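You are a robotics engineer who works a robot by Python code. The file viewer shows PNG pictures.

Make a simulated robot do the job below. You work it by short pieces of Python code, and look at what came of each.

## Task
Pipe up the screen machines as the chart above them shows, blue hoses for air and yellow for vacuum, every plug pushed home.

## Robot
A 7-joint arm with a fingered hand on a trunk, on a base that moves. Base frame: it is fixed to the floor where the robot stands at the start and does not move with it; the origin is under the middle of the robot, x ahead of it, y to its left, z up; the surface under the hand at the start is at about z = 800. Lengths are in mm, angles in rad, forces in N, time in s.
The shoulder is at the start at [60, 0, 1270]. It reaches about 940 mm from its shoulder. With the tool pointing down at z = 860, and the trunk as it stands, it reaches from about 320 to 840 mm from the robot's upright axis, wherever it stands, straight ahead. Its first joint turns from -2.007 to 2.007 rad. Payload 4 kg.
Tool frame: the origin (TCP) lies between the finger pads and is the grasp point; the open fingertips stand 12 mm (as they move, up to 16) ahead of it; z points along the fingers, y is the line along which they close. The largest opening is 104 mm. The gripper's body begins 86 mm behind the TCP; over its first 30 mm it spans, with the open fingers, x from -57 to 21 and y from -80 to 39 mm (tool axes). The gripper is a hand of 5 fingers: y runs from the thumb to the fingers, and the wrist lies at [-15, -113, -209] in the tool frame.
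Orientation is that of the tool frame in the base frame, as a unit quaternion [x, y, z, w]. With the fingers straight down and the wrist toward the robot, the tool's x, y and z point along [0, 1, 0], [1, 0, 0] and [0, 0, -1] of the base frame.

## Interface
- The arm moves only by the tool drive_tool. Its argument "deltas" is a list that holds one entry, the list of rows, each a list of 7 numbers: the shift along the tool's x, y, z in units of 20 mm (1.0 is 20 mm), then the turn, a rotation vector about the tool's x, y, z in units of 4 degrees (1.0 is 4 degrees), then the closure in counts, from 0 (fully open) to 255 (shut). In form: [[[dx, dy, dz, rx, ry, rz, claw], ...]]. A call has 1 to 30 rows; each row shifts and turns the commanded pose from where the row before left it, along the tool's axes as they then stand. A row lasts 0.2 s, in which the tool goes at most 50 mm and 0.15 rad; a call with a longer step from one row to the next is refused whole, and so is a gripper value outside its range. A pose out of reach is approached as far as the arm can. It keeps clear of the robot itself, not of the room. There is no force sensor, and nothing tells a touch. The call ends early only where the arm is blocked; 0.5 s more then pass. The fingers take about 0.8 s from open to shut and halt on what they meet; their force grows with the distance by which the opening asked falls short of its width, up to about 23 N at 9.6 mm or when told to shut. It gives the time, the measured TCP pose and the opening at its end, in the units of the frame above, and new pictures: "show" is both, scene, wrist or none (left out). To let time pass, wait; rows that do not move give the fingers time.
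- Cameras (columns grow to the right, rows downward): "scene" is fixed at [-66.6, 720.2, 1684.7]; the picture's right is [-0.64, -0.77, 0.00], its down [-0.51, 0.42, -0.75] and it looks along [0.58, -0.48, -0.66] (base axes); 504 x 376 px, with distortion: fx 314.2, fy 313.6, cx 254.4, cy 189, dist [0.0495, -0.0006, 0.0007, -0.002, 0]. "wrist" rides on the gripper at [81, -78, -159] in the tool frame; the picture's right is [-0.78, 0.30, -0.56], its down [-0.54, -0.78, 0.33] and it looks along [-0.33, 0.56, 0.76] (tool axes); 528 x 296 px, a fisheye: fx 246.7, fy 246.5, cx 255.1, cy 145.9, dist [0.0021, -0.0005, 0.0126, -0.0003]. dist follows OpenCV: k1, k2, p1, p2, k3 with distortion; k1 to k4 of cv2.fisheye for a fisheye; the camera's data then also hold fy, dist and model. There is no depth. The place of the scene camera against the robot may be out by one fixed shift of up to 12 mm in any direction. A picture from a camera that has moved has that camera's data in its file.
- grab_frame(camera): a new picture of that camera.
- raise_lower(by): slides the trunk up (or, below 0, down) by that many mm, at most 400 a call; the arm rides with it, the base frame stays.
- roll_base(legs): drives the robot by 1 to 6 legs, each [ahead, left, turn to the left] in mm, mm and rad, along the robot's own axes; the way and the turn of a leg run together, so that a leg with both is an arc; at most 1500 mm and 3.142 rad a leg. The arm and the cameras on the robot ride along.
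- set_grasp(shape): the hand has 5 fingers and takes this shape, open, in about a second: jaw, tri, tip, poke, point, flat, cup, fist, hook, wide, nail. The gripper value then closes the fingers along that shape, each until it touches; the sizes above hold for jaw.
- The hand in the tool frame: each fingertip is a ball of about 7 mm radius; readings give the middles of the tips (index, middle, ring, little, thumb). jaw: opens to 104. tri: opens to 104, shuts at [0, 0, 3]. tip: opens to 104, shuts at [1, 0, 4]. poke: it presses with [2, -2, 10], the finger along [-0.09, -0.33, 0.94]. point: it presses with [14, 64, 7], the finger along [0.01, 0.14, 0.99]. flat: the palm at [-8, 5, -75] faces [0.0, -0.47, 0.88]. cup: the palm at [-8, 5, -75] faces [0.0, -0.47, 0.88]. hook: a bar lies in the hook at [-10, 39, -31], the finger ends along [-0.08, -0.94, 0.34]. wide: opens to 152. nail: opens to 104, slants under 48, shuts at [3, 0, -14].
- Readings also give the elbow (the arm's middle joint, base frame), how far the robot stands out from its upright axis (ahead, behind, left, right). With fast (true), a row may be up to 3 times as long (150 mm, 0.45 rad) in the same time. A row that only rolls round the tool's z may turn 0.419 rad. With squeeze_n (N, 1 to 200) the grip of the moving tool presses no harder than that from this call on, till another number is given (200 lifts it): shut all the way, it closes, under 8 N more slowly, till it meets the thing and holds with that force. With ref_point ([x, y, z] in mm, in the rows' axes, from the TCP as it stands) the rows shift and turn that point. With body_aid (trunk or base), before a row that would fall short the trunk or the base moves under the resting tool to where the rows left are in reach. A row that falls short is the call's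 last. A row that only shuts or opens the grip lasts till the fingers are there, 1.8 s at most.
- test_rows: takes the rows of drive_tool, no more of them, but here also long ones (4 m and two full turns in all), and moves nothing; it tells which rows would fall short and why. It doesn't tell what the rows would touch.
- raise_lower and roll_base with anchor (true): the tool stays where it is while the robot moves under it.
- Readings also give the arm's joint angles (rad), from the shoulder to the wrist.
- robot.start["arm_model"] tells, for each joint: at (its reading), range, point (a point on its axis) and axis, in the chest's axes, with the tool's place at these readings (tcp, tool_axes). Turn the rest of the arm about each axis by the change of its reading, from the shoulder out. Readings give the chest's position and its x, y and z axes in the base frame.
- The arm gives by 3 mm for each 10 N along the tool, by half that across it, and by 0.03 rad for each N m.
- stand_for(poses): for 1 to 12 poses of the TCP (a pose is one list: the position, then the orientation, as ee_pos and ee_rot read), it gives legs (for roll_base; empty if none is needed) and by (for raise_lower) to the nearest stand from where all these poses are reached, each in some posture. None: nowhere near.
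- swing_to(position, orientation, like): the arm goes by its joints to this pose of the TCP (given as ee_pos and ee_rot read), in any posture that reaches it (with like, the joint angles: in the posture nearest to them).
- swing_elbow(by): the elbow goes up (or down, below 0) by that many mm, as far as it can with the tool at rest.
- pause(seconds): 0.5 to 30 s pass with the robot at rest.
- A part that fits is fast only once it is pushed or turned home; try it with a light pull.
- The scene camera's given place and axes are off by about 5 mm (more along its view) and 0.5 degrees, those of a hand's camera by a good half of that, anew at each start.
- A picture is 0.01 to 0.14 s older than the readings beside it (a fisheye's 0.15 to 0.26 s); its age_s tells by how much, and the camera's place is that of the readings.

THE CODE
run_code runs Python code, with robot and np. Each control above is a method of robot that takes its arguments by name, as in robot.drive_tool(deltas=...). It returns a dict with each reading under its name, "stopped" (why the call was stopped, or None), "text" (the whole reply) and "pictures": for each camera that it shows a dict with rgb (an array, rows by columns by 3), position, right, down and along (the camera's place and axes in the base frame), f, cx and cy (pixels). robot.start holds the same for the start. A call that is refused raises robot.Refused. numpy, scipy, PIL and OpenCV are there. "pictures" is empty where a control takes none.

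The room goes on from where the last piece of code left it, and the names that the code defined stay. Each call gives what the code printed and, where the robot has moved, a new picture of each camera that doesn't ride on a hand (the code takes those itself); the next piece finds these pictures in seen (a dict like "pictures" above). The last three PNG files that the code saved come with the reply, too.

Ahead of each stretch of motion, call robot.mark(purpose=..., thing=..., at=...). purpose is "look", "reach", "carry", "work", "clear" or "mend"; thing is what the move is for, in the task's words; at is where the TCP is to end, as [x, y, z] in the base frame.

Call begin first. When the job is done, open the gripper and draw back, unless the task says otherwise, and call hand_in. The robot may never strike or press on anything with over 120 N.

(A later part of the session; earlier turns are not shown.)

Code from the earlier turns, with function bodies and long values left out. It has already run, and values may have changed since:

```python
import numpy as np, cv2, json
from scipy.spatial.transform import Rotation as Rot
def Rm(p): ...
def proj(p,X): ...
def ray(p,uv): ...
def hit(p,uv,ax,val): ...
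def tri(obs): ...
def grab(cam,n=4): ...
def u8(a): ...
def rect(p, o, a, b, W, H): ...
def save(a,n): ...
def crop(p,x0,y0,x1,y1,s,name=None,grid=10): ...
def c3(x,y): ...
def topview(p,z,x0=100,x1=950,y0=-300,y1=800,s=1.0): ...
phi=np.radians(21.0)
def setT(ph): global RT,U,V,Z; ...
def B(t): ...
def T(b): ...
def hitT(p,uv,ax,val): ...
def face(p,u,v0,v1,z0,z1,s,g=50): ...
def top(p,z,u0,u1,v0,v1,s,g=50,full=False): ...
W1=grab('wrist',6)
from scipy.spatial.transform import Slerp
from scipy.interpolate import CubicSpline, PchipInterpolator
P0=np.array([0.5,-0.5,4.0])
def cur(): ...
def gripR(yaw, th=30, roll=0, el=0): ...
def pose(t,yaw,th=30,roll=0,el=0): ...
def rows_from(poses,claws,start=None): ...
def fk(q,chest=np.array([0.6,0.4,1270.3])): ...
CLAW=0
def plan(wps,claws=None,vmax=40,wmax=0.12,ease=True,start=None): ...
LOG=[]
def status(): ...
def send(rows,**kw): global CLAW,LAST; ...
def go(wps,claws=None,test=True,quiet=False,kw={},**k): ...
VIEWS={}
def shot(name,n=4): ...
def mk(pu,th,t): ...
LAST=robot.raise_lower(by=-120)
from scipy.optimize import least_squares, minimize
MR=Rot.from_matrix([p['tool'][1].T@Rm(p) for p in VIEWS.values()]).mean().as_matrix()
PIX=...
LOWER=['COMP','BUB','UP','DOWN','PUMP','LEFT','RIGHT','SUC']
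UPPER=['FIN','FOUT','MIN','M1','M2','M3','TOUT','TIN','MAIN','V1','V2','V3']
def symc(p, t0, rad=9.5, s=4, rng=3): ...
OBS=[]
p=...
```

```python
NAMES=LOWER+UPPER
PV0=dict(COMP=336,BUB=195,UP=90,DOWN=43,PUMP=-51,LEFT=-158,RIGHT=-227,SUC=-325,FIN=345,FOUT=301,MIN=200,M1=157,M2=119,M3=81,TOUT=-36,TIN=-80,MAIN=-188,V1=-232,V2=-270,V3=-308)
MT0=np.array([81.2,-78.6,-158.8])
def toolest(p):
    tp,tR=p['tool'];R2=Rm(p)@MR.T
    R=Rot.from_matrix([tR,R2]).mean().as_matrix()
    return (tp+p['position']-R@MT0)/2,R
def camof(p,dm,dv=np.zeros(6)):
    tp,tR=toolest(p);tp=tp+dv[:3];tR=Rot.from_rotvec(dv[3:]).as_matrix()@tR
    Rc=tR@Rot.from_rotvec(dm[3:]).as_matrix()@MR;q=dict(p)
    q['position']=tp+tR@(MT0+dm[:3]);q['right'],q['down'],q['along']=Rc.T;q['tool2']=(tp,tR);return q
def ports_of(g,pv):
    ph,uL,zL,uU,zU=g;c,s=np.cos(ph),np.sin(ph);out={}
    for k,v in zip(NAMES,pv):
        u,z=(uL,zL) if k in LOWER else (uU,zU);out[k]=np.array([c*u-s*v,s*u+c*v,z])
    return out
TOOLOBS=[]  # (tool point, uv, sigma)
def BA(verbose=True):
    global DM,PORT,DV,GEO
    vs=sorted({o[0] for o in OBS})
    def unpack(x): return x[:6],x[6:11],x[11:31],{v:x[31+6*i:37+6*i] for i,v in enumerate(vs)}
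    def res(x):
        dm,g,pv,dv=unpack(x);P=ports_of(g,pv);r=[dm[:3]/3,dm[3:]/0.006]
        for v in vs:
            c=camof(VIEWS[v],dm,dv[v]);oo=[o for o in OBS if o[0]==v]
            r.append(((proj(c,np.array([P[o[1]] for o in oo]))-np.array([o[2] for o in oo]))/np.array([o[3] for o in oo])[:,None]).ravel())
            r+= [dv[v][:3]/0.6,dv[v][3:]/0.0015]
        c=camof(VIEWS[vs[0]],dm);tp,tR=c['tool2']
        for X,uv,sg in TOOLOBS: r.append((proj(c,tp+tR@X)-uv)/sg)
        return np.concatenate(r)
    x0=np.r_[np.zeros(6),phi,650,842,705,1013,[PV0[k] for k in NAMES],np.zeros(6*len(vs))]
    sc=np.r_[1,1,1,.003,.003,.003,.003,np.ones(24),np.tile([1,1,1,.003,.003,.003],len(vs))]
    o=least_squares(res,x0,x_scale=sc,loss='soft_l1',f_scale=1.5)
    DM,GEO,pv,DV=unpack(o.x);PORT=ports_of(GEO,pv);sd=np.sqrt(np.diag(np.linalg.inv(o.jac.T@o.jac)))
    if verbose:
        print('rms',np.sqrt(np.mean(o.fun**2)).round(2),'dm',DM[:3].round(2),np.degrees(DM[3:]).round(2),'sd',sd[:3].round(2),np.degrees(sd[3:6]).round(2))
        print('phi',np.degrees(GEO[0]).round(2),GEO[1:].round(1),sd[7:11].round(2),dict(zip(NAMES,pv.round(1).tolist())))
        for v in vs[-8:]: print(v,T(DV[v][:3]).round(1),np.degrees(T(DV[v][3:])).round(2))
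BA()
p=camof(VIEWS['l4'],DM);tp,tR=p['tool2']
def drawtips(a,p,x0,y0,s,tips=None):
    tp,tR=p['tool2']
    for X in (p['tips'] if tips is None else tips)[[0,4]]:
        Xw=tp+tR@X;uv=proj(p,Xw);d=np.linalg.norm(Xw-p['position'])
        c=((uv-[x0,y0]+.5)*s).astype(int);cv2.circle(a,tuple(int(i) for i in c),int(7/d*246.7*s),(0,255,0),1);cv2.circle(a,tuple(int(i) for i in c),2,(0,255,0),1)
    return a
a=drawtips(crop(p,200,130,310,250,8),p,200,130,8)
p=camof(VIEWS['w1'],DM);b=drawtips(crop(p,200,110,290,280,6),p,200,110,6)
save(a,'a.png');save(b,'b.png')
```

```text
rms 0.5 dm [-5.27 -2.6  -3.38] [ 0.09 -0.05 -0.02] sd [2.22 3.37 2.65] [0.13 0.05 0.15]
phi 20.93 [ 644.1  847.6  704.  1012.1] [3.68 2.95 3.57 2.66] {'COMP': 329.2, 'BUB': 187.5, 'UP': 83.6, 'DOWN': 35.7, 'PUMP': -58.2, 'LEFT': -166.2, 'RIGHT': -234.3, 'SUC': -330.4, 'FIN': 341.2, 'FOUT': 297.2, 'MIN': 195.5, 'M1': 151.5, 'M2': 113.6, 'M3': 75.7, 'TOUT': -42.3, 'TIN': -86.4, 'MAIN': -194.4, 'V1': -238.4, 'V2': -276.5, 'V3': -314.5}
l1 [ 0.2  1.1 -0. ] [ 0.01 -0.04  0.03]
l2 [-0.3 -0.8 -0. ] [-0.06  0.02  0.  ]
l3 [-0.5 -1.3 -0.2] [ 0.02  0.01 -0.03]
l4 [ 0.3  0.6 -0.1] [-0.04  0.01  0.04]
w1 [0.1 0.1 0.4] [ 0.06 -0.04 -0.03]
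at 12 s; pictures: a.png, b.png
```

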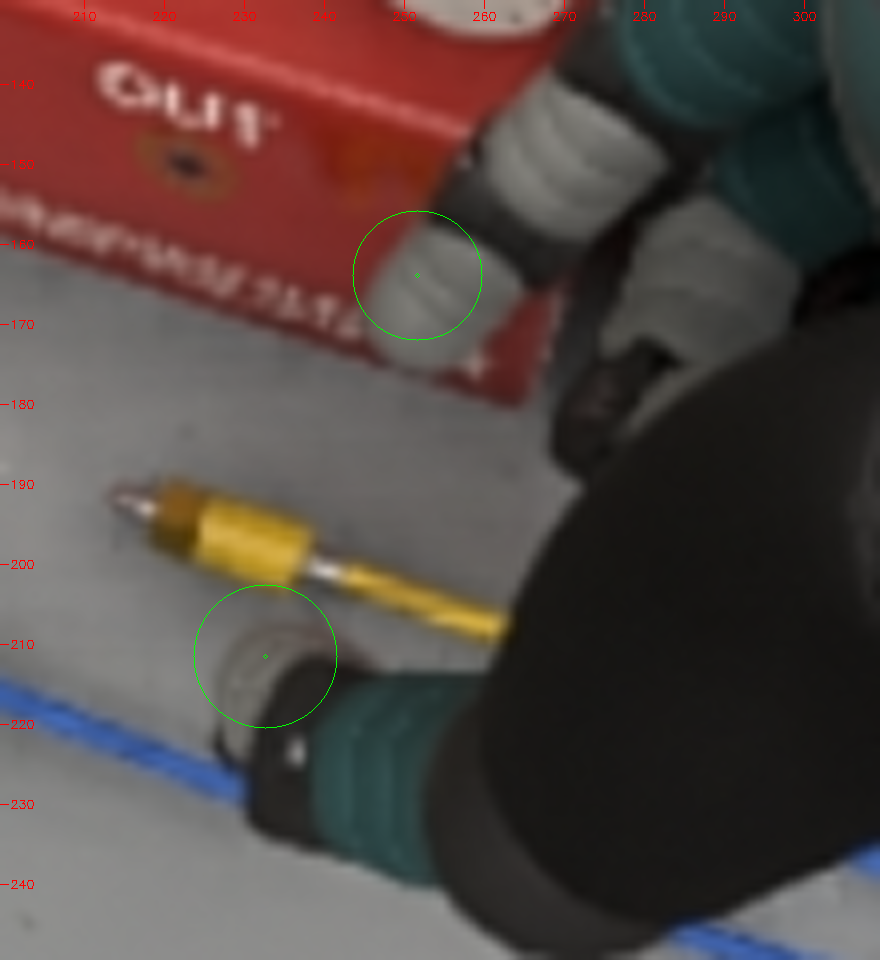

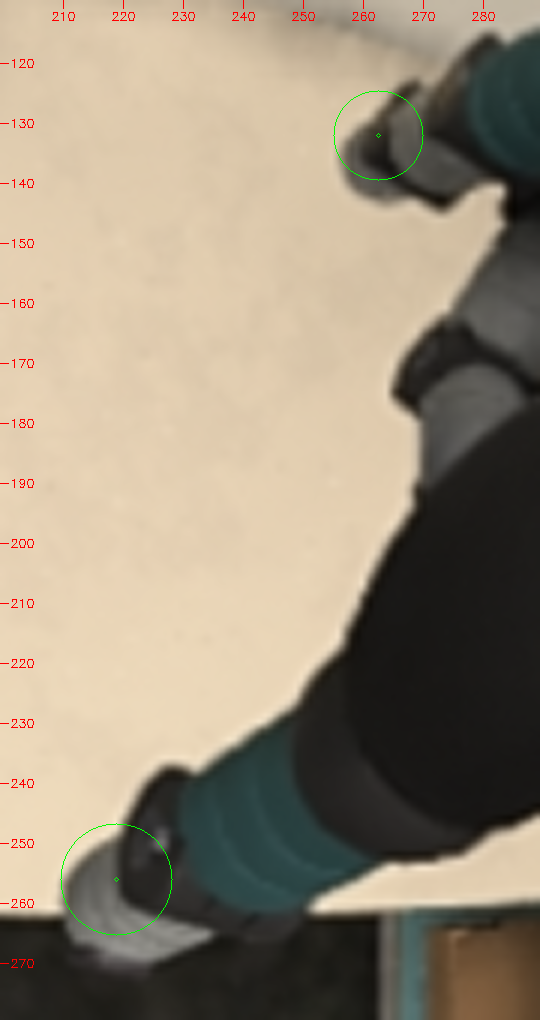

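```python
TOOLOBS[:]=[(np.array([0.1,22.1,3.6]),np.array([253.3,168]),1.0),(np.array([0.7,-23.2,4.1]),np.array([235,216]),1.2),(np.array([1.2,57.5,3.3]),np.array([263.4,135.6]),1.0),(np.array([-0.5,-59.5,1.9]),np.array([219.5,259.3]),1.2)]
BA()
def cam(n): return camof(VIEWS[n],DM,DV.get(n,np.zeros(6)))
setT(GEO[0])
for X,uv,sg in TOOLOBS:
    c=cam('l4');print((proj(c,c['tool2'][0]+c['tool2'][1]@X)-uv).round(1))
# plug body centres
def blob(p,uv,col,rad=9):
    x,y=int(round(uv[0])),int(round(uv[1]));a=p['rgb'][max(y-rad,0):y+rad+1,max(x-rad,0):x+rad+1]
    return a
pl={'Y610L':{'l2':(168,405),'l3':(376,472),'l4':(692,594)},'Y610R':{'l1':(319,501),'l2':(622,578)},'B569L':{'l2':(101,433),'l3':(277,499),'l4':(549,631)},'Y546L':{'l1':(213,562),'l2':(485,656),'l3':(881,787)},'B522R':{'l1':(543,736),'l2':(943,840)}}
for k,d in pl.items():
    X,e=tri([(cam(v),c3(*uv)) for v,uv in d.items()]);print(k,T(X).round(1),e)
for k,d in {'gcorner':{'l1':(443,473),'l2':(772,549)},'red':{'l2':(238,375),'l3':(472,436),'l4':(796,541)},'redtop':{'l2':(98,271),'l3':(272,297),'l4':(538,366)},'bubhandle':{'l2':(291,279),'l3':(632,352)},'gauge':{'l2':(173,255),'l3':(405,288),'l4':(772,374)}}.items():
    X,e=tri([(cam(v),c3(*uv)) for v,uv in d.items()]);print(k,T(X).round(1),e)
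save(np.vstack([top(cam('l4'),807,550,640,260,400,9,g=10),]),'a.png')
save(top(cam('l3'),807,460,560,-20,160,8,g=10),'b.png')
```

```text
rms 0.52 dm [-2.87 -0.65 -4.04] [ 0.07 -0.04 -0.08] sd [0.85 0.8  1.41] [0.13 0.05 0.14]
phi 20.97 [ 646.2  849.7  706.  1014.1] [1.21 2.04 1.01 1.58] {'COMP': 330.5, 'BUB': 188.8, 'UP': 85.0, 'DOWN': 37.2, 'PUMP': -56.7, 'LEFT': -164.5, 'RIGHT': -232.5, 'SUC': -328.5, 'FIN': 342.5, 'FOUT': 298.5, 'MIN': 196.8, 'M1': 152.9, 'M2': 115.0, 'M3': 77.1, 'TOUT': -40.8, 'TIN': -84.8, 'MAIN': -192.7, 'V1': -236.7, 'V2': -274.7, 'V3': -312.7}
l1 [ 0.4  1.6 -0.1] [ 0.01 -0.03  0.03]
l2 [-0.1 -0.7 -0.1] [-0.07  0.03  0.  ]
l3 [-0.5 -1.4 -0.2] [ 0.02  0.01 -0.03]
l4 [ 0.2  0.4 -0.1] [-0.04  0.01  0.03]
w1 [0.  0.1 0.7] [ 0.09 -0.06 -0.02]
[-0.5 -0.3]
[-1.  -0.5]
[ 0.2 -0.1]
[0.9 0.6]
Y610L [604.5 304.6 810.1] [array([-0.3,  0.2]), array([0.3, 0. ]), array([-0.1, -0.3])]
Y610R [606.8 -42.3 805.4] [array([ 0.1, -0.3]), array([-0.1,  0.3])]
B569L [566.5 357.7 805. ] [array([-0.2, -0.1]), array([0.5, 0.2]), array([-0.2, -0.1])]
Y546L [542.2   5.7 812.1] [array([-0.1, -0. ]), array([0.2, 0.1]), array([-0.1, -0.1])]
B522R [ 519.9 -229.4  809. ] [array([ 0.1, -0.3]), array([-0.1,  0.3])]
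gcorner [ 651.7 -111.4  799. ] [array([-0. ,  0.2]), array([ 0.1, -0.2])]
red [648.9 268.6 803.2] [array([0.2, 0. ]), array([-0.5,  0.1]), array([ 0.3, -0.1])]
redtop [649.9 391.6 875.7] [array([-0.2,  0.2]), array([ 0.4, -0.1]), array([-0.1, -0.1])]
bubhandle [658.3 165.1 910.7] [array([-0.1,  0.5]), array([ 0.2, -0.7])]
gauge [666.8 296.3 894.6] [array([-0., -0.]), array([-0. ,  0.3]), array([ 0. , -0.3])]
at 12 s; pictures: a.png, b.png
```

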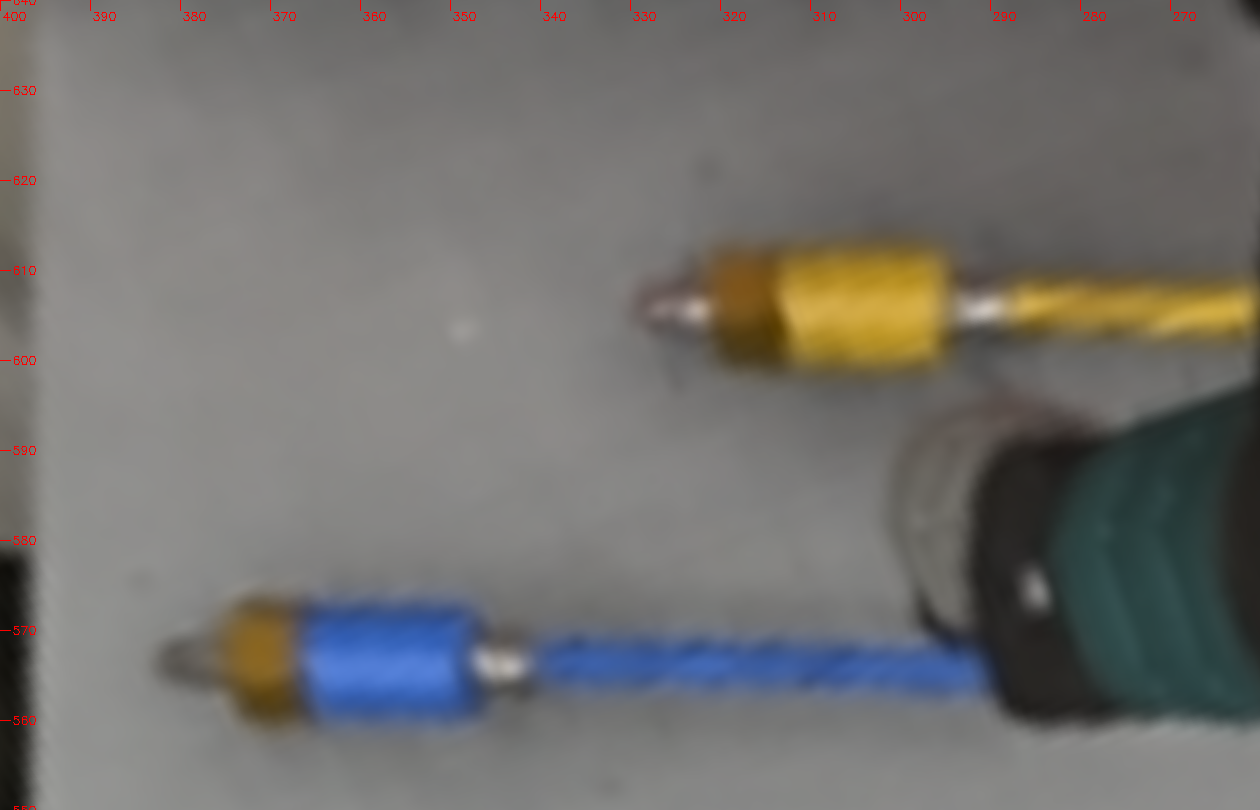

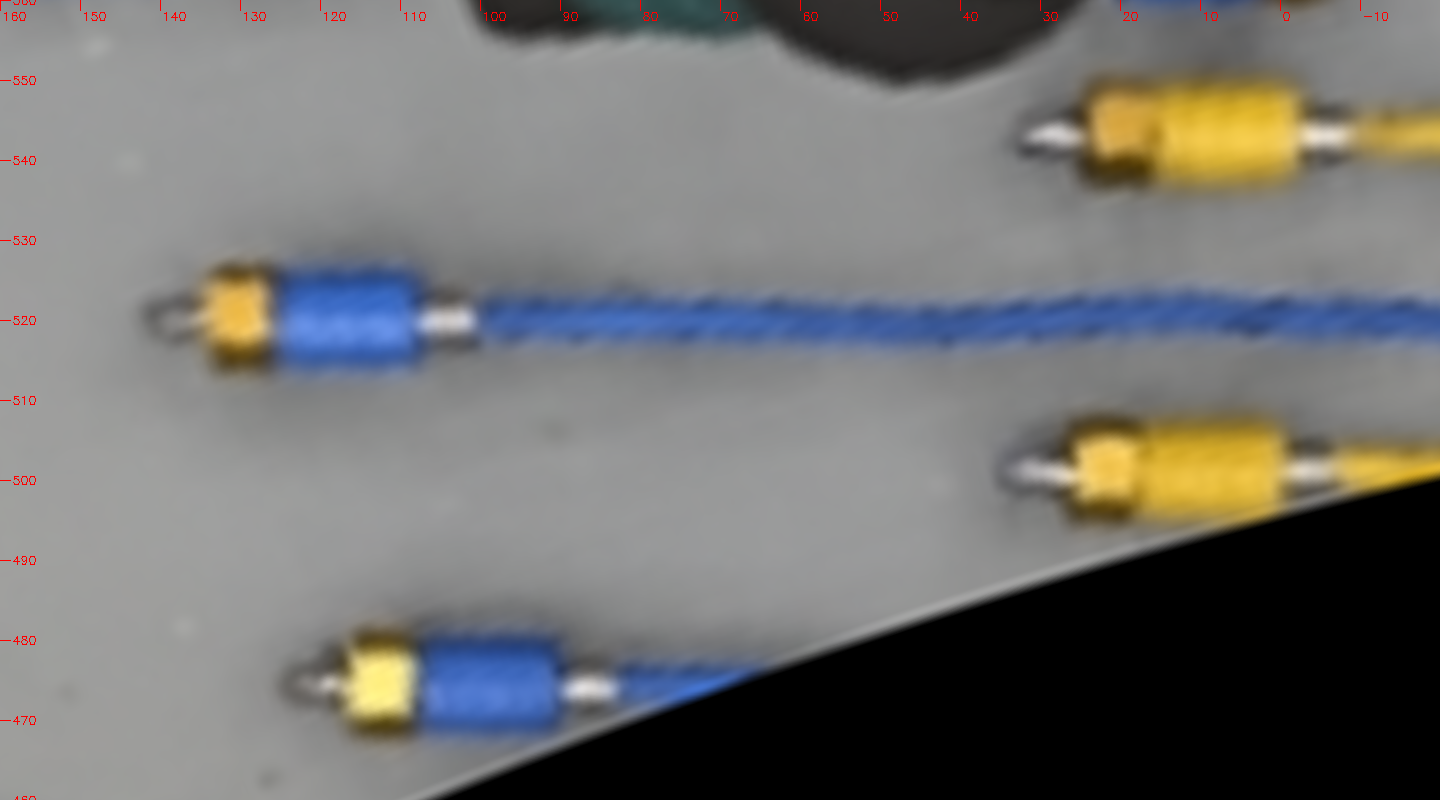

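```python
mk('reach','yellow hose plug',[605.5,304,807])
go([pose([598,300,880],90,roll=-1),pose([605.5,304,835],90,roll=-2)],[195,200])
p=shot('p1');p=cam('p1')
a=drawtips(crop(p,180,130,310,250,7),p,180,130,7);save(a,'a.png')
save(top(p,806,560,640,260,380,9,g=10),'b.png')
```

```text
t 13.8 pinch [606.7 302.7 835.1] yaw 90.0 el 0.3 gap 21.5 stop None q [-0.983, 1.091, -0.237, 1.573, 2.665, 0.414, -1.841] tips [-0.2, 17.0, 3.6] [0.1, -19.0, 2.9]
   rows 5 err [ 1.2 -1.3  0.1] [ 0.29 -0.15 -0.01]
at 14 s; pictures: scene, a.png, b.png
```

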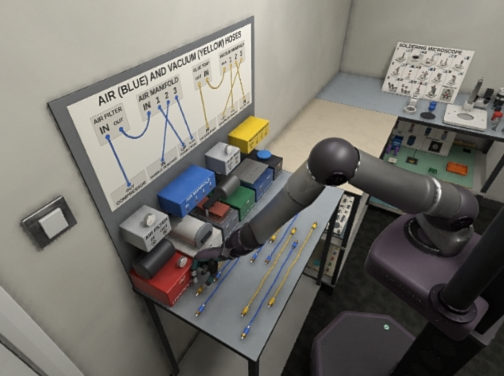

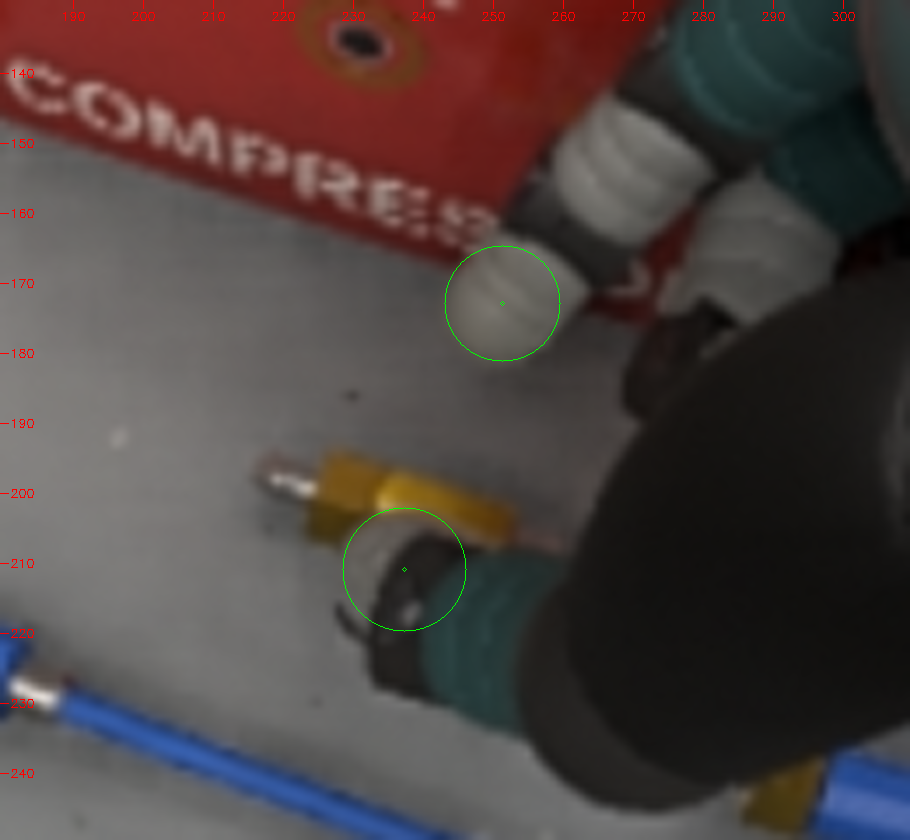

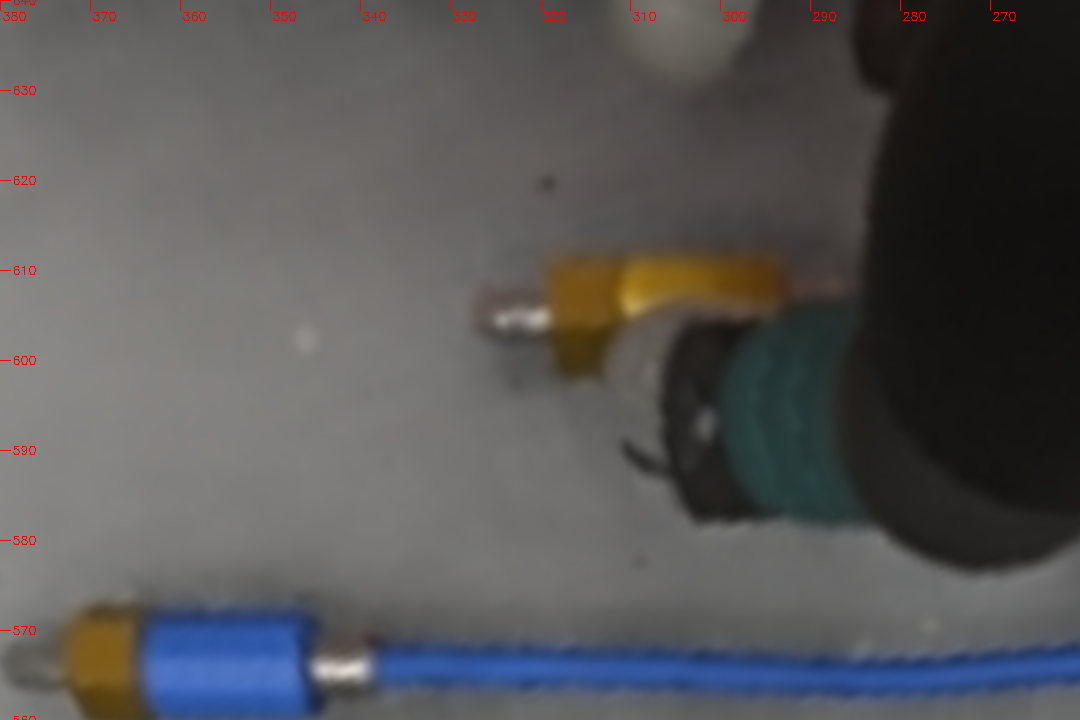

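```python
EST=None
def cur():
    if EST is not None and EST[0] is LAST: return EST[1]
    return np.array(LAST['ee_pos'],float),Rot.from_quat(LAST['ee_rot']).as_matrix()
def shot(name,n=4):
    global EST
    EST=None
    p=grab('wrist',n);p['tool']=cur();p['tips']=np.array(LAST['fingertips']);VIEWS[name]=p
    c=cam(name);EST=(LAST,c['tool2']);return c
def claw(c,**kw):
    send([[0,0,0,0,0,0,c]],**kw);status()
p=shot('p1')
go([pose([605,302,807],90,roll=-2)],[200],vmax=15)
p=shot('p1b');a=drawtips(crop(p,190,150,290,240,7),p,190,150,7)
claw(255)
p=shot('p1c');b=drawtips(crop(p,190,150,290,240,7),p,190,150,7)
save(np.hstack([a,b]),'a.png')
```

```text
t 15.1 pinch [606.2 302.  809.3] yaw 90.0 el 0.1 gap 23.6 stop None q [-0.983, 1.159, -0.241, 1.541, 2.704, 0.445, -1.866] tips [0.1, 17.9, 3.4] [0.6, -18.3, 3.2]
   rows 4 err [1.2 0.  2.3] [ 0.14 -0.12 -0.  ]
t 17.0 pinch [606.2 301.1 810. ] yaw 90.0 el 0.3 gap 5.4 stop None q [-0.983, 1.161, -0.241, 1.541, 2.705, 0.447, -1.866] tips [2.1, 7.5, 3.7] [1.9, -11.3, 3.4]
at 17 s; pictures: scene, a.png
```

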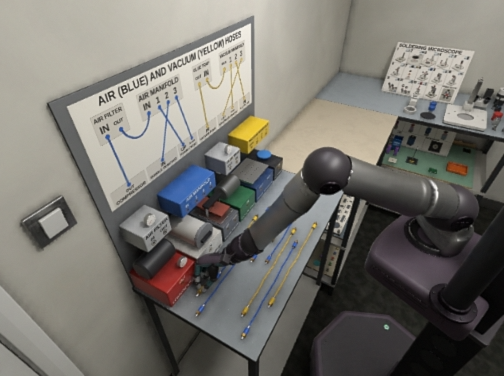

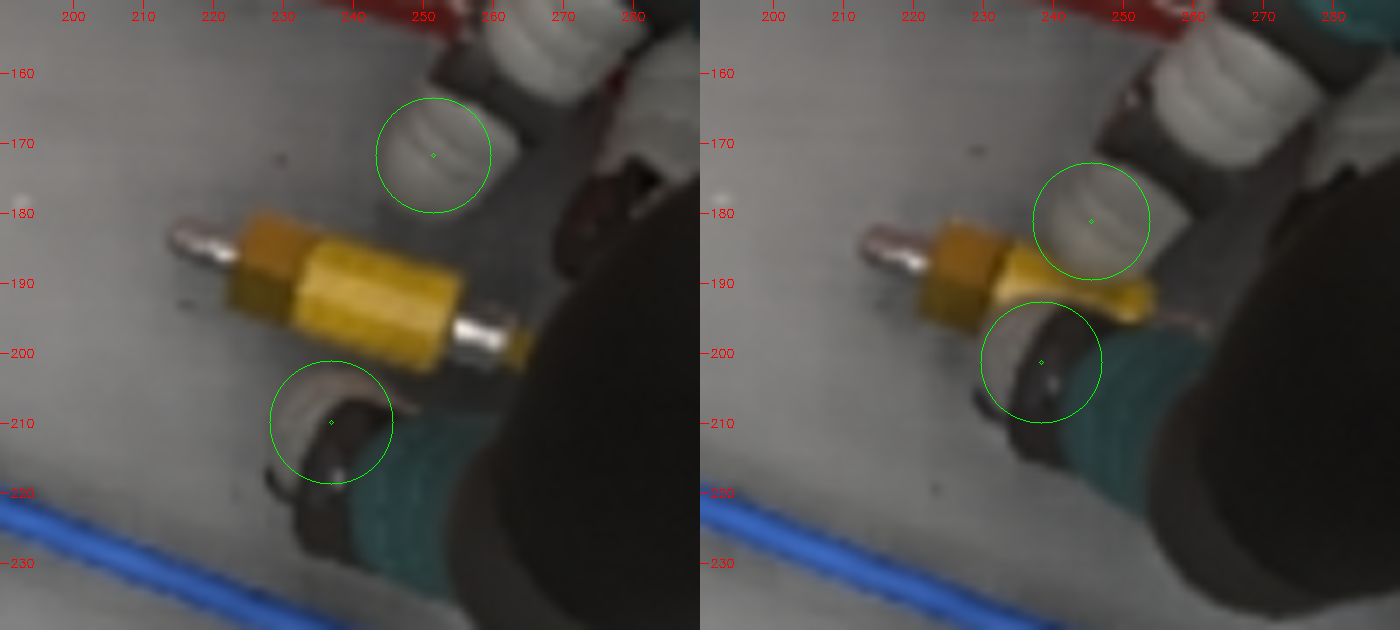

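```python
for L in LOG:
    f=fk(L['joint angles'],np.array(L['chest position']));print(L['time'],T(L['ee_pos']).round(1),T(f[0]-L['ee_pos']).round(1),L['chest position'],L['robot x, y, heading'])
# correlate table-plane patches between views for the height of the plug and of the table
def ncc_h(va,vb,u0,u1,v0,v1,zs):
    out=[]
    for z in zs:
        a=top(cam(va),z,u0,u1,v0,v1,3,g=0).astype(np.float32);b=top(cam(vb),z,u0-4,u1+4,v0-4,v1+4,3,g=0).astype(np.float32)
        m=cv2.matchTemplate(b,a,cv2.TM_CCOEFF_NORMED);j,i=np.unravel_index(m.argmax(),m.shape);out.append((z,round(-(j-12)/3,1),round(-(i-12)/3,1),round(float(m.max()),2)))
    print(va,vb,out)
for va,vb in [('l3','l4'),('l3','p1'),('l3','p1b'),('l4','p1b'),('p1','p1b'),('l2','l4')]:
    ncc_h(va,vb,555,578,335,378,[800,803,806,809])
for va,vb in [('l2','l3'),('l1','l2')]:
    ncc_h(va,vb,533,553,-12,36,[800,803,806,809])
save(np.vstack([top(cam(v),800,575,660,250,400,5,g=10) for v in ['l4','p1','p1b']]),'a.png')
```

```text
5.9 [ 551.3 -313.9 1001.6] [-0.8  1.7  0.5] [2.4, 1.3, 1149.5] [-0.8, 3.2, -0.004]
7.9 [ 555.1 -109.1  978.6] [-2.1  0.2  1.1] [1.9, 0.0, 1150.2] [-0.8, 3.2, -0.004]
9.8 [558.9  88.7 965.6] [-0.9  0.2  1.1] [1.3, 1.3, 1150.8] [-0.8, 3.2, -0.004]
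12.1 [569.6 278.  932.7] [-0.4 -0.6  2. ] [1.5, 2.3, 1150.8] [-0.8, 3.2, -0.004]
13.8 [607.  300.3 838.3] [-0.9  2.   3.8] [1.2, 2.6, 1150.4] [-0.8, 3.2, -0.004]
15.1 [606.6 299.6 812.5] [-1.6  0.9  1.9] [0.2, 1.9, 1149.4] [-0.8, 3.2, -0.004]
17.0 [606.5 298.6 813.2] [-1.8  2.   0.1] [0.2, 2.2, 1149.2] [-0.8, 3.2, -0.004]
l3 l4 [(800, np.float64(-0.3), np.float64(-4.0), 0.82), (803, np.float64(-0.3), np.float64(-4.0), 0.85), (806, np.float64(-0.3), np.float64(-2.0), 0.86), (809, np.float64(-0.3), np.float64(-0.3), 0.86)]
l3 p1 [(800, np.float64(-0.7), np.float64(-4.0), 0.59), (803, np.float64(-0.7), np.float64(-4.0), 0.71), (806, np.float64(-0.7), np.float64(-4.0), 0.79), (809, np.float64(-0.7), np.float64(-3.3), 0.8)]
l3 p1b [(800, np.float64(0.3), np.float64(-4.0), 0.69), (803, np.float64(0.0), np.float64(-4.0), 0.79), (806, np.float64(0.0), np.float64(-4.0), 0.84), (809, np.float64(0.0), np.float64(-3.0), 0.85)]
l4 p1b [(800, np.float64(0.3), np.float64(-1.7), 0.96), (803, np.float64(0.3), np.float64(-2.0), 0.96), (806, np.float64(0.3), np.float64(-2.3), 0.96), (809, np.float64(0.3), np.float64(-2.3), 0.96)]
p1 p1b [(800, np.float64(1.0), np.float64(0.7), 0.98), (803, np.float64(1.0), np.float64(0.7), 0.98), (806, np.float64(1.0), np.float64(0.3), 0.97), (809, np.float64(0.7), np.float64(0.3), 0.98)]
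l2 l4 [(800, np.float64(-0.3), np.float64(-4.0), 0.5), (803, np.float64(-0.3), np.float64(-4.0), 0.68), (806, np.float64(-0.3), np.float64(-2.7), 0.73), (809, np.float64(-0.3), np.float64(0.3), 0.75)]
l2 l3 [(800, np.float64(-0.3), np.float64(-4.0), 0.83), (803, np.float64(-0.3), np.float64(-2.7), 0.83), (806, np.float64(-0.3), np.float64(-1.0), 0.83), (809, np.float64(-0.3), np.float64(0.7), 0.81)]
l1 l2 [(800, np.float64(0.3), np.float64(-4.0), 0.88), (803, np.float64(0.0), np.float64(-3.0), 0.88), (806, np.float64(0.0), np.float64(-1.3), 0.89), (809, np.float64(0.3), np.float64(0.3), 0.89)]
at 17 s; pictures: a.png
```

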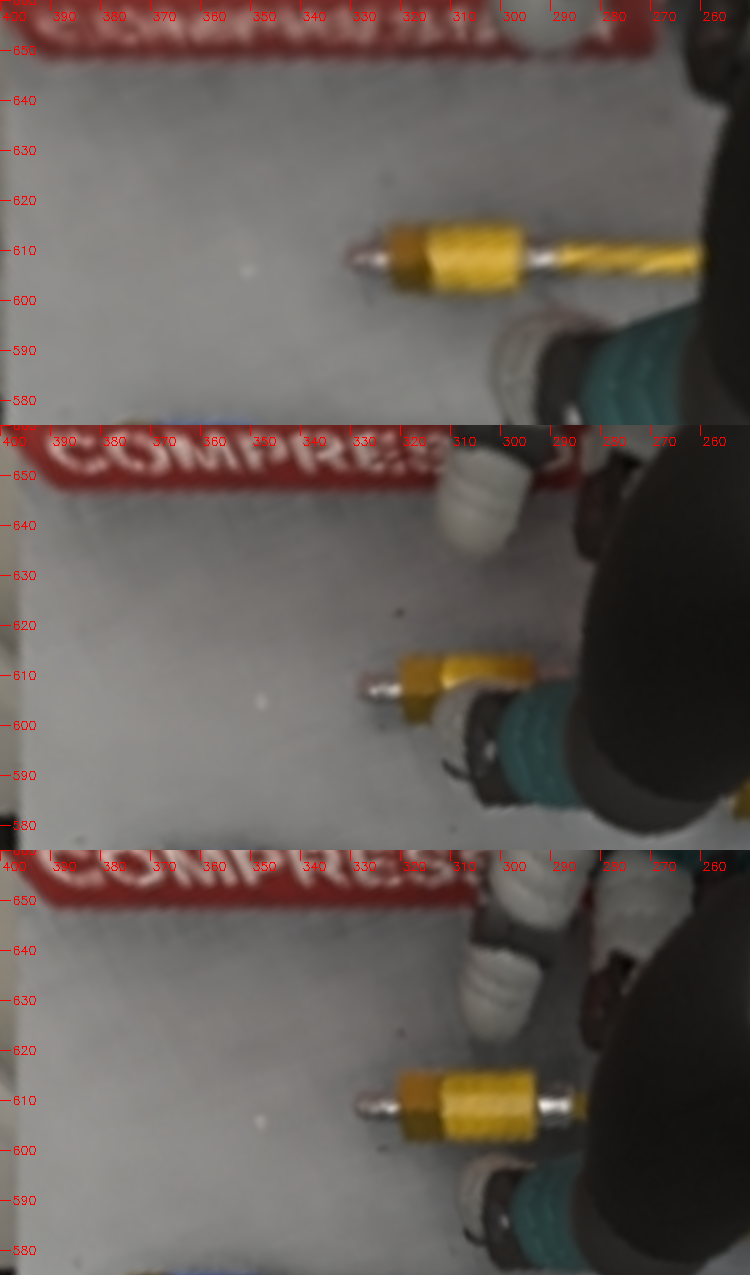

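```python
def rel(dT,c=None,n=1,**kw):
    p,R=cur();d=R.T@B(dT)/n
    send([[float(x) for x in d/20]+[0,0,0,CLAW if c is None else c]]*n,**kw);status()
mk('mend','yellow hose plug',[605,302,806])
p,R=cur();d=R.T@B([0,0,-3.5])/20
send([[0,0,0,0,0,0,208],[*map(float,d),0,0,0,208]]);status()
p=shot('p1d');a=drawtips(crop(p,190,150,290,240,7),p,190,150,7)
claw(255)
p=shot('p1e');b=drawtips(crop(p,190,150,290,240,7),p,190,150,7)
save(np.hstack([a,b]),'a.png');status()
```

```text
t 18.7 pinch [607.7 302.6 809.4] yaw 89.9 el 0.5 gap 20.8 stop None q [-0.981, 1.164, -0.241, 1.536, 2.702, 0.449, -1.862] tips [0.6, 16.1, 3.8] [2.0, -16.0, 3.3]
t 20.0 pinch [605.8 300.8 807. ] yaw 90.0 el 0.4 gap 7.8 stop None q [-0.979, 1.164, -0.239, 1.539, 2.7, 0.449, -1.862] tips [1.7, 6.9, 2.6] [3.8, -11.2, 2.9]
t 20.0 pinch [605.7 300.7 808.1] yaw 89.9 el 0.4 gap 7.8 stop None q [-0.979, 1.164, -0.239, 1.539, 2.7, 0.449, -1.862] tips [1.7, 6.9, 2.6] [3.8, -11.2, 2.9]
at 20 s; pictures: scene, a.png
```

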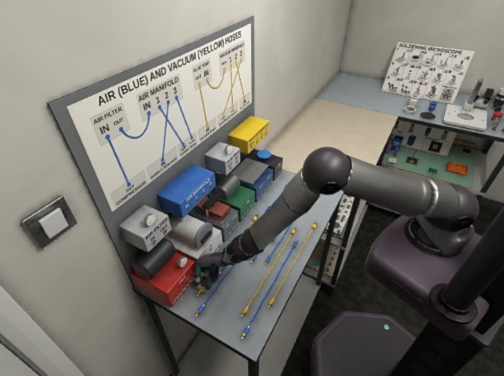

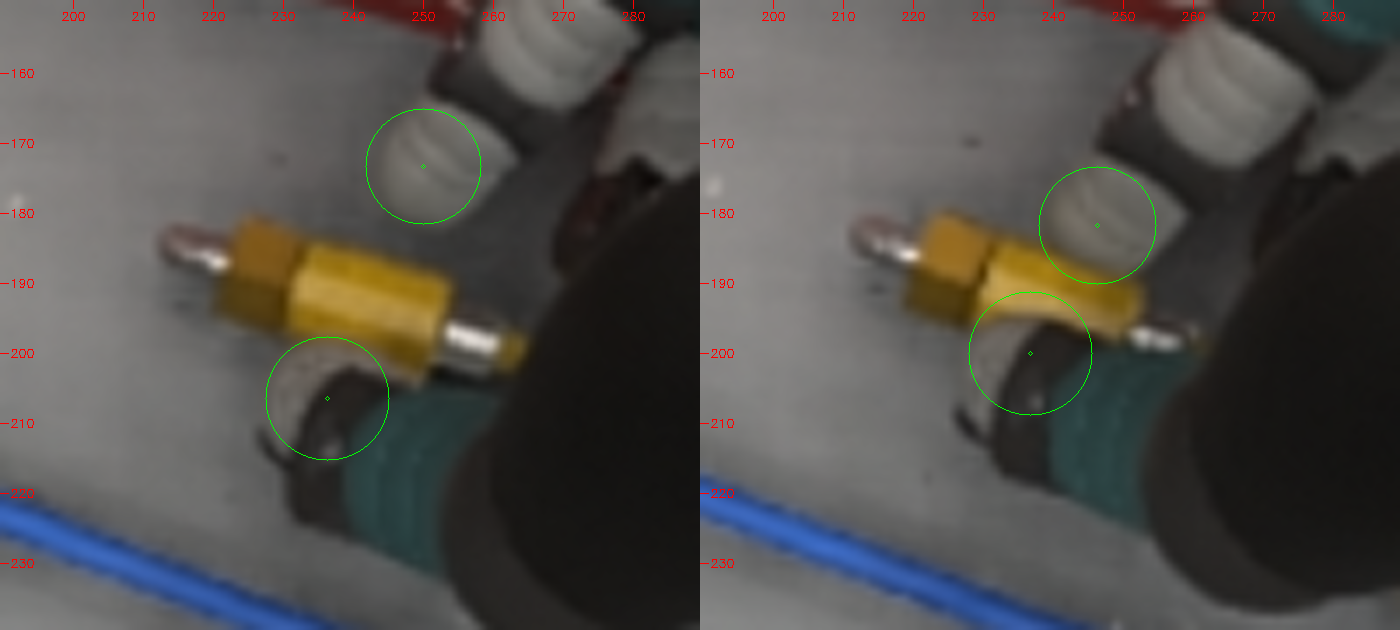

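```python
mk('carry','yellow hose',[590,270,900])
go([pose([605,301,825],90,roll=-2),pose([590,270,900],90)],vmax=25)
p=shot('c1');a=drawtips(crop(p,190,150,290,240,7),p,190,150,7)
S=grab('scene');b=crop(S,170,210,270,300,7)
save(np.hstack([a,b]),'a.png');crop(p,0,0,528,296,3,'b.png',grid=20)
```

```text
t 21.9 pinch [589.7 270.9 895. ] yaw 89.7 el -0.6 gap 0.1 stop None q [-0.86, 0.887, -0.134, 1.707, 2.489, 0.318, -1.798] tips [1.4, 3.3, 4.5] [-1.2, -5.3, 2.1]
   rows 6 err [-0.3  0.9 -5. ] [-0.55  0.21 -0.27]
at 22 s; pictures: scene, a.png, b.png
```

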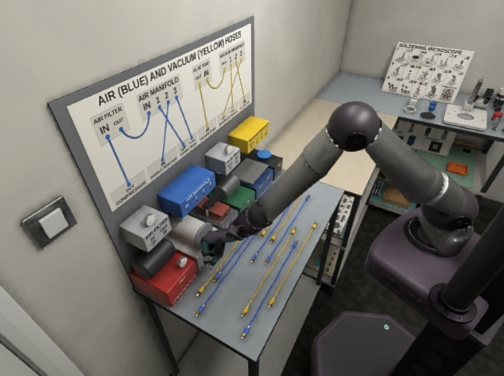

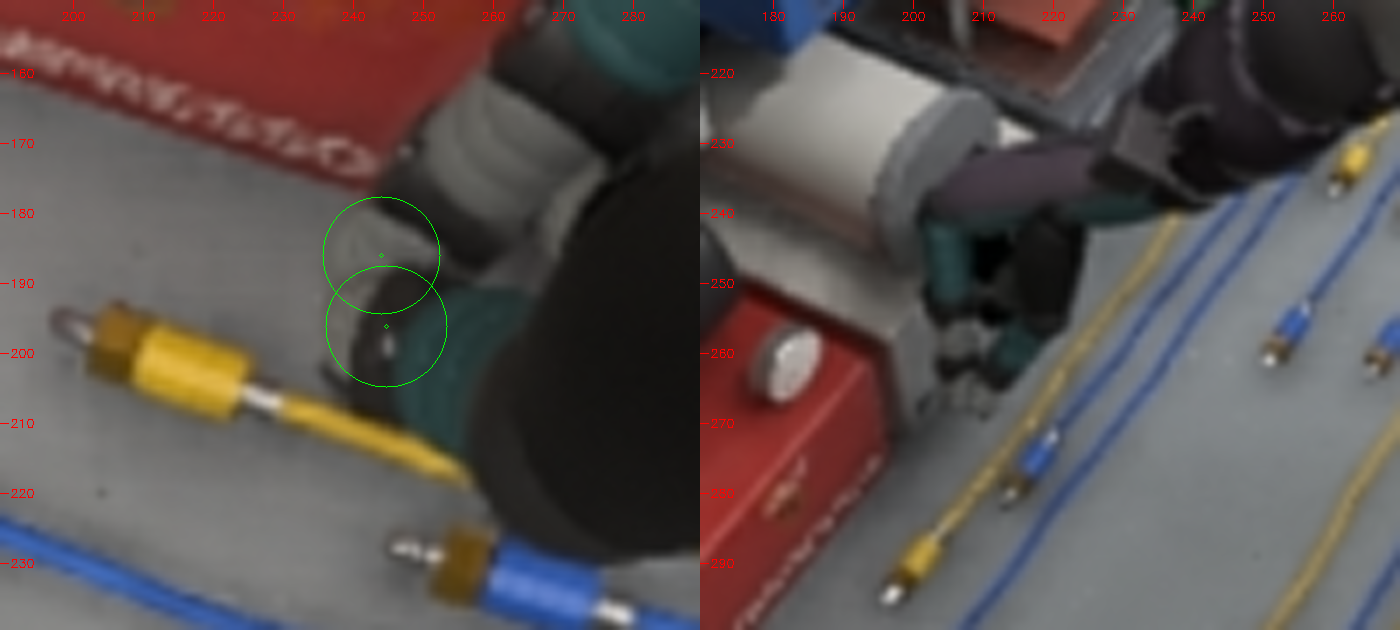

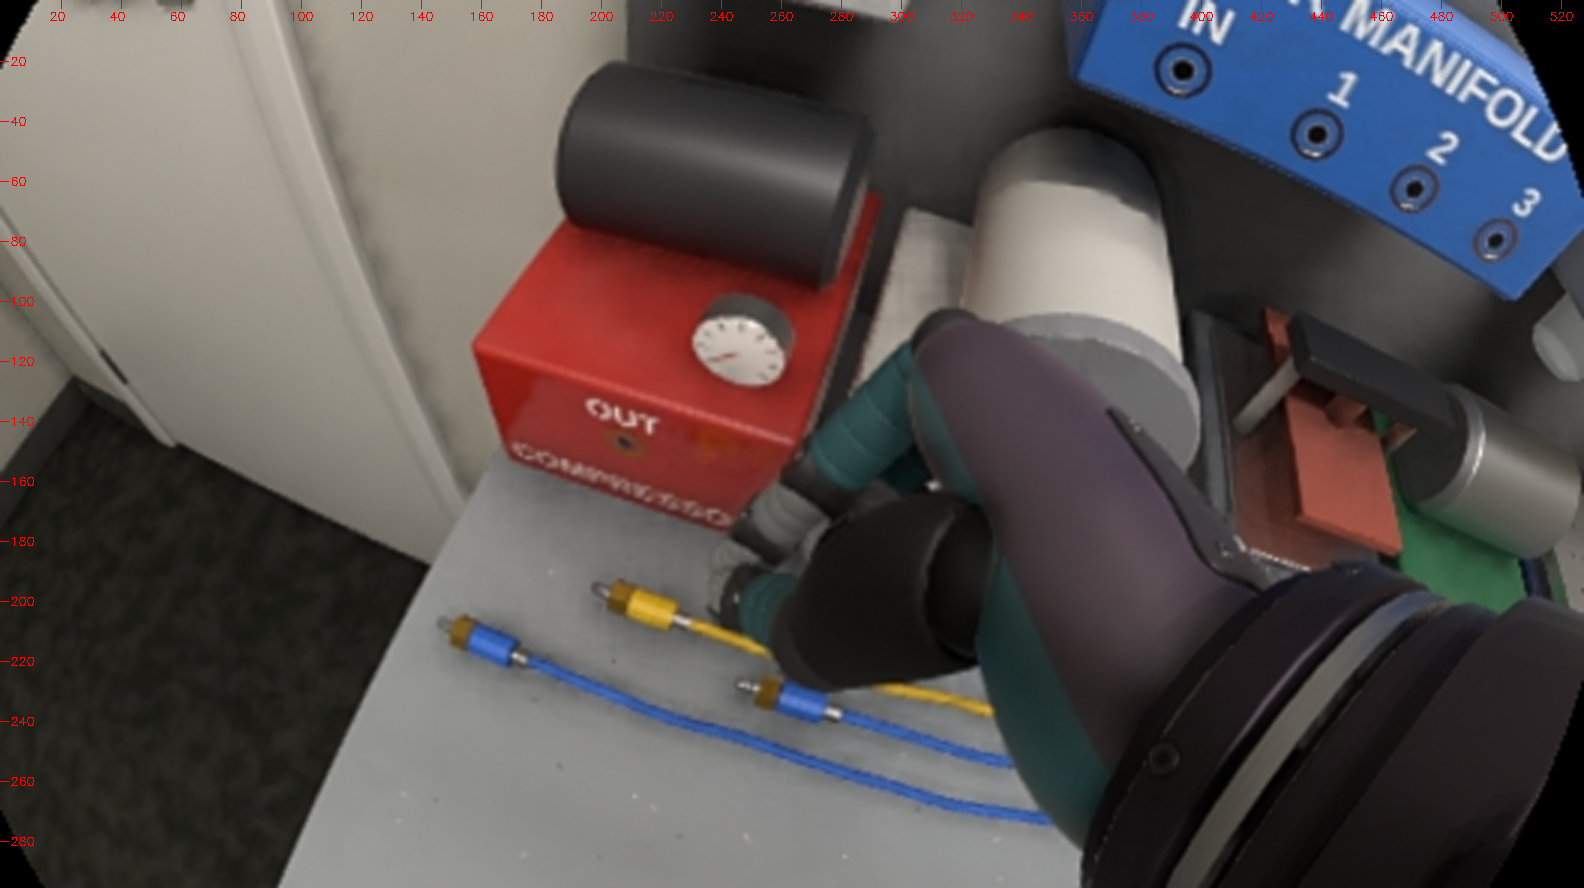

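```python
mk('mend','yellow hose plug',[604,303,840])
c=cam('c1');save(top(c,806,560,640,260,380,9,g=10),'b.png')
LAST=robot.set_grasp(shape='nail');CLAW=0;print(LAST['text'])
go([pose([585,285,880],90,th=25),pose([603,303,840],90,th=20,roll=-1)],[170,200],vmax=15)
p=shot('n1');a=drawtips(crop(p,190,140,300,250,8),p,190,140,8);save(a,'a.png')
S=grab('scene');crop(S,180,230,260,310,10,'c.png')
```

```text
time: 22.8
ee_pos: [455.3, 461.7, 898.4]
ee_rot: [0.55, 0.795, 0.143, -0.21]
finger_gap: 95.2
shape: nail
fingertips: [[0.1, 50.9, 5.4], [-9.0, -3.7, -49.1], [-25.7, -7.8, -58.3], [-36.6, -8.5, -63.3], [-0.1, -52.6, 3.6]]
joint angles: [-0.859, 0.887, -0.133, 1.707, 2.487, 0.316, -1.796]
elbow: [238.4, 205.7, 1370.9]
trunk travel left (down, up): [-730.0, 260.0]
robot x, y, heading: [-0.8, 3.2, -0.004]
stands out: [517.0, 276.0, 493.0, 276.0]
chest position: [0.9, 2.4, 1149.7]
chest axes: [[1.0, 0.0, -0.0013], [0.0, 1.0, -0.002], [0.0013, 0.002, 1.0]]
t 25.3 pinch [602.7 304.4 846.6] yaw 89.6 el -9.6 gap 17.0 stop None q [-1.148, 1.072, -0.389, 1.552, 2.583, 0.243, -1.709] tips [3.8, 9.2, -17.1] [2.8, -15.3, -16.8]
   rows 7 err [-0.4  1.4  6.6] [ 0.43 -1.49  0.05]
at 25 s; pictures: scene, b.png, a.png, c.png
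```

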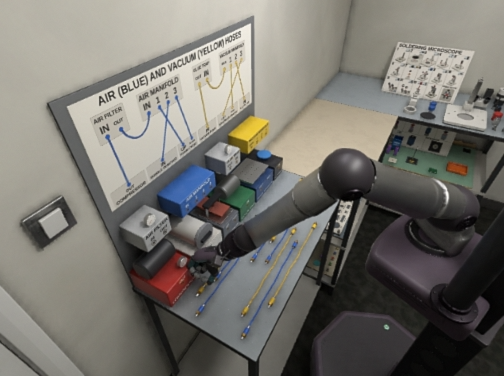

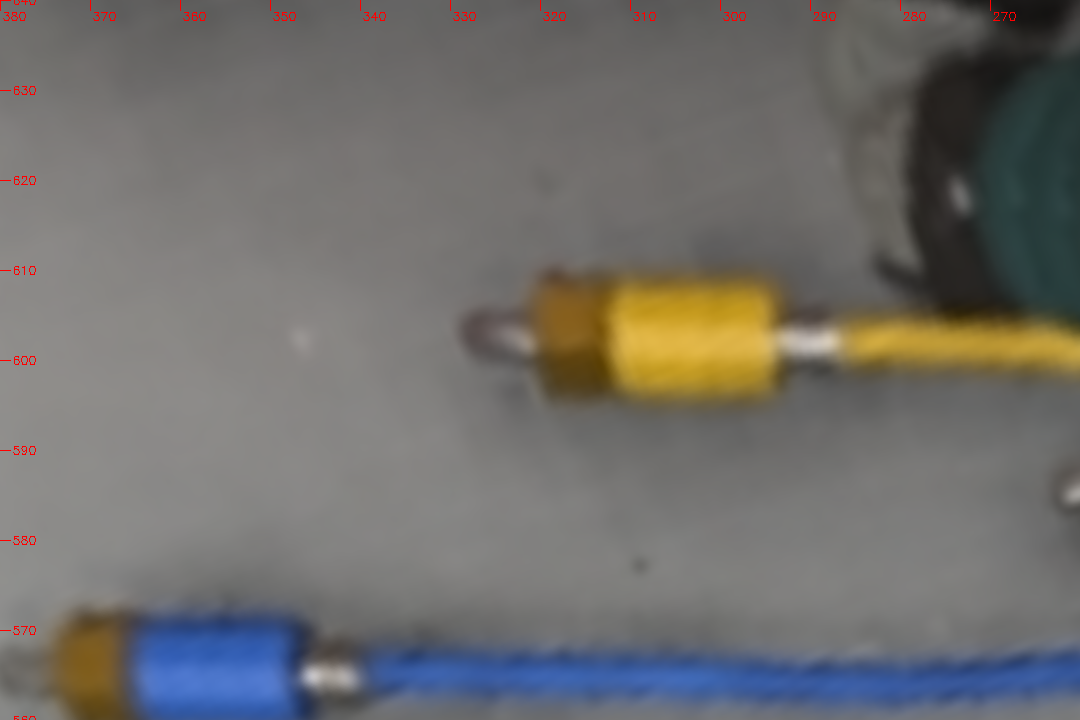

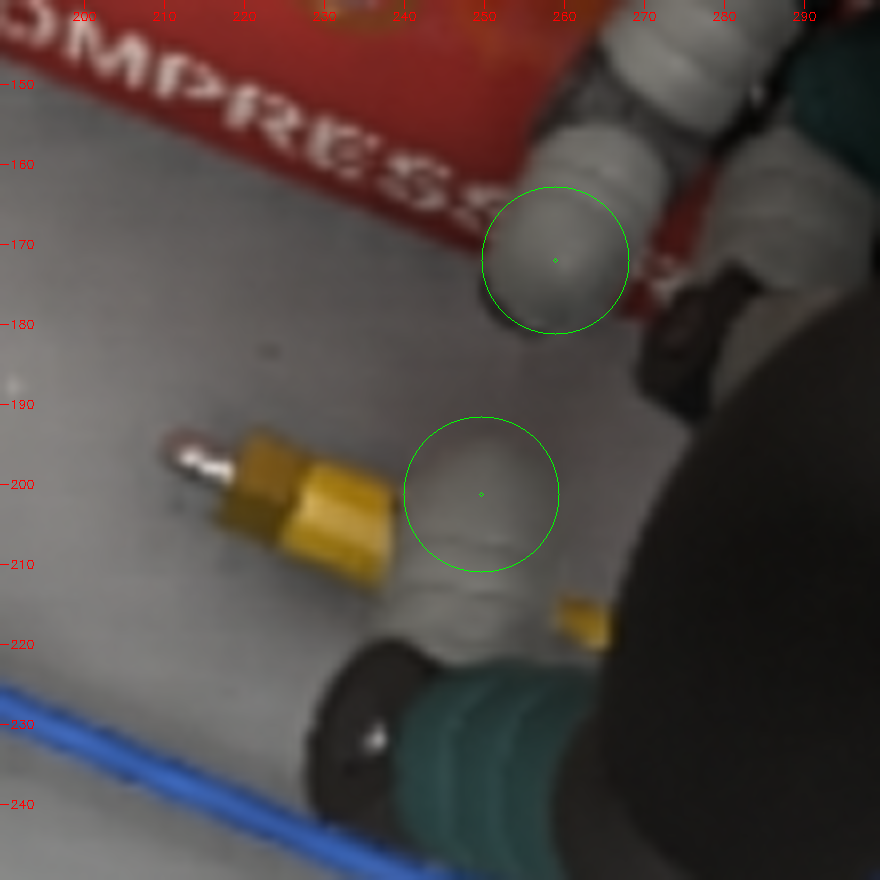

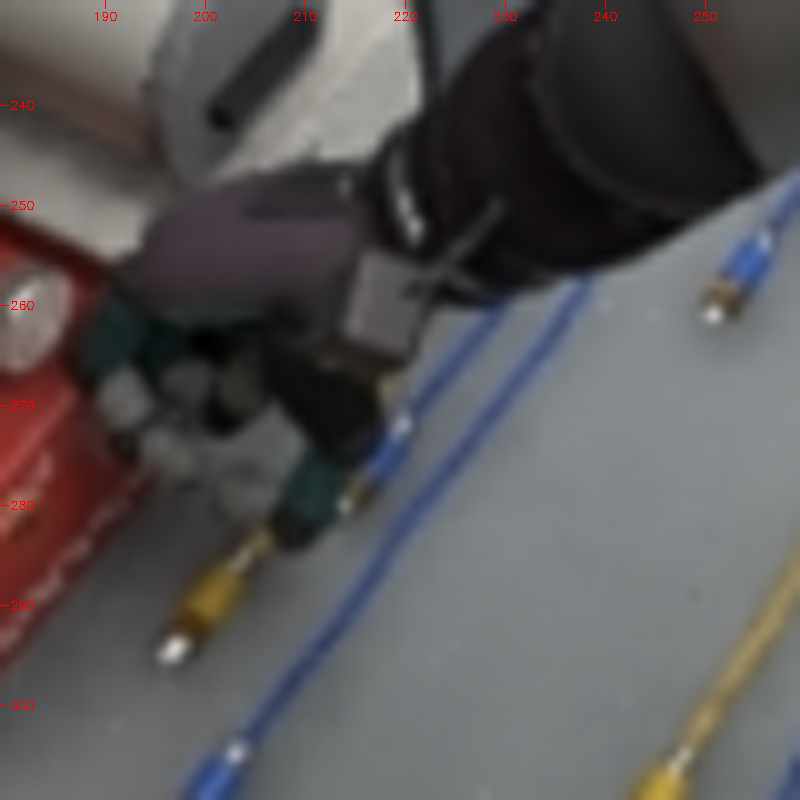

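```python
mk('mend','yellow hose plug',[588,303,852])
rel([-15,0,12],n=2)
p=shot('n2');a=drawtips(crop(p,190,100,330,260,6),p,190,100,6);save(a,'a.png')
S=grab('scene');crop(S,180,230,260,310,10,'c.png');print(LAST['text'])
```

```text
t 26.4 pinch [588.9 303.4 853.6] yaw 90.0 el -9.7 gap 28.5 stop None q [-1.148, 1.026, -0.37, 1.6, 2.559, 0.232, -1.7] tips [2.3, 20.9, -13.4] [1.9, -18.8, -15.0]
time: 26.4
ee_pos: [442.4, 492.5, 857.2]
ee_rot: [0.555, 0.813, 0.108, -0.14]
finger_gap: 28.5
shape: nail
fingertips: [[2.3, 20.9, -13.4], [-8.7, -4.4, -47.6], [-25.0, -7.3, -55.4], [-36.9, -8.3, -62.2], [1.9, -18.8, -15.0]]
joint angles: [-1.148, 1.026, -0.37, 1.6, 2.559, 0.232, -1.7]
elbow: [182.3, 271.7, 1334.2]
joints allow a turn about the tool's z of: [2.793, -3.316]
trunk travel left (down, up): [-730.0, 260.0]
robot x, y, heading: [-0.5, 3.3, -0.004]
stands out: [506.0, 276.0, 511.0, 276.0]
chest position: [-0.0, 2.8, 1150.2]
chest axes: [[1.0, -0.0003, -0.0011], [0.0003, 1.0, -0.0023], [0.0011, 0.0023, 1.0]]
at 26 s; pictures: scene, a.png, c.png
```

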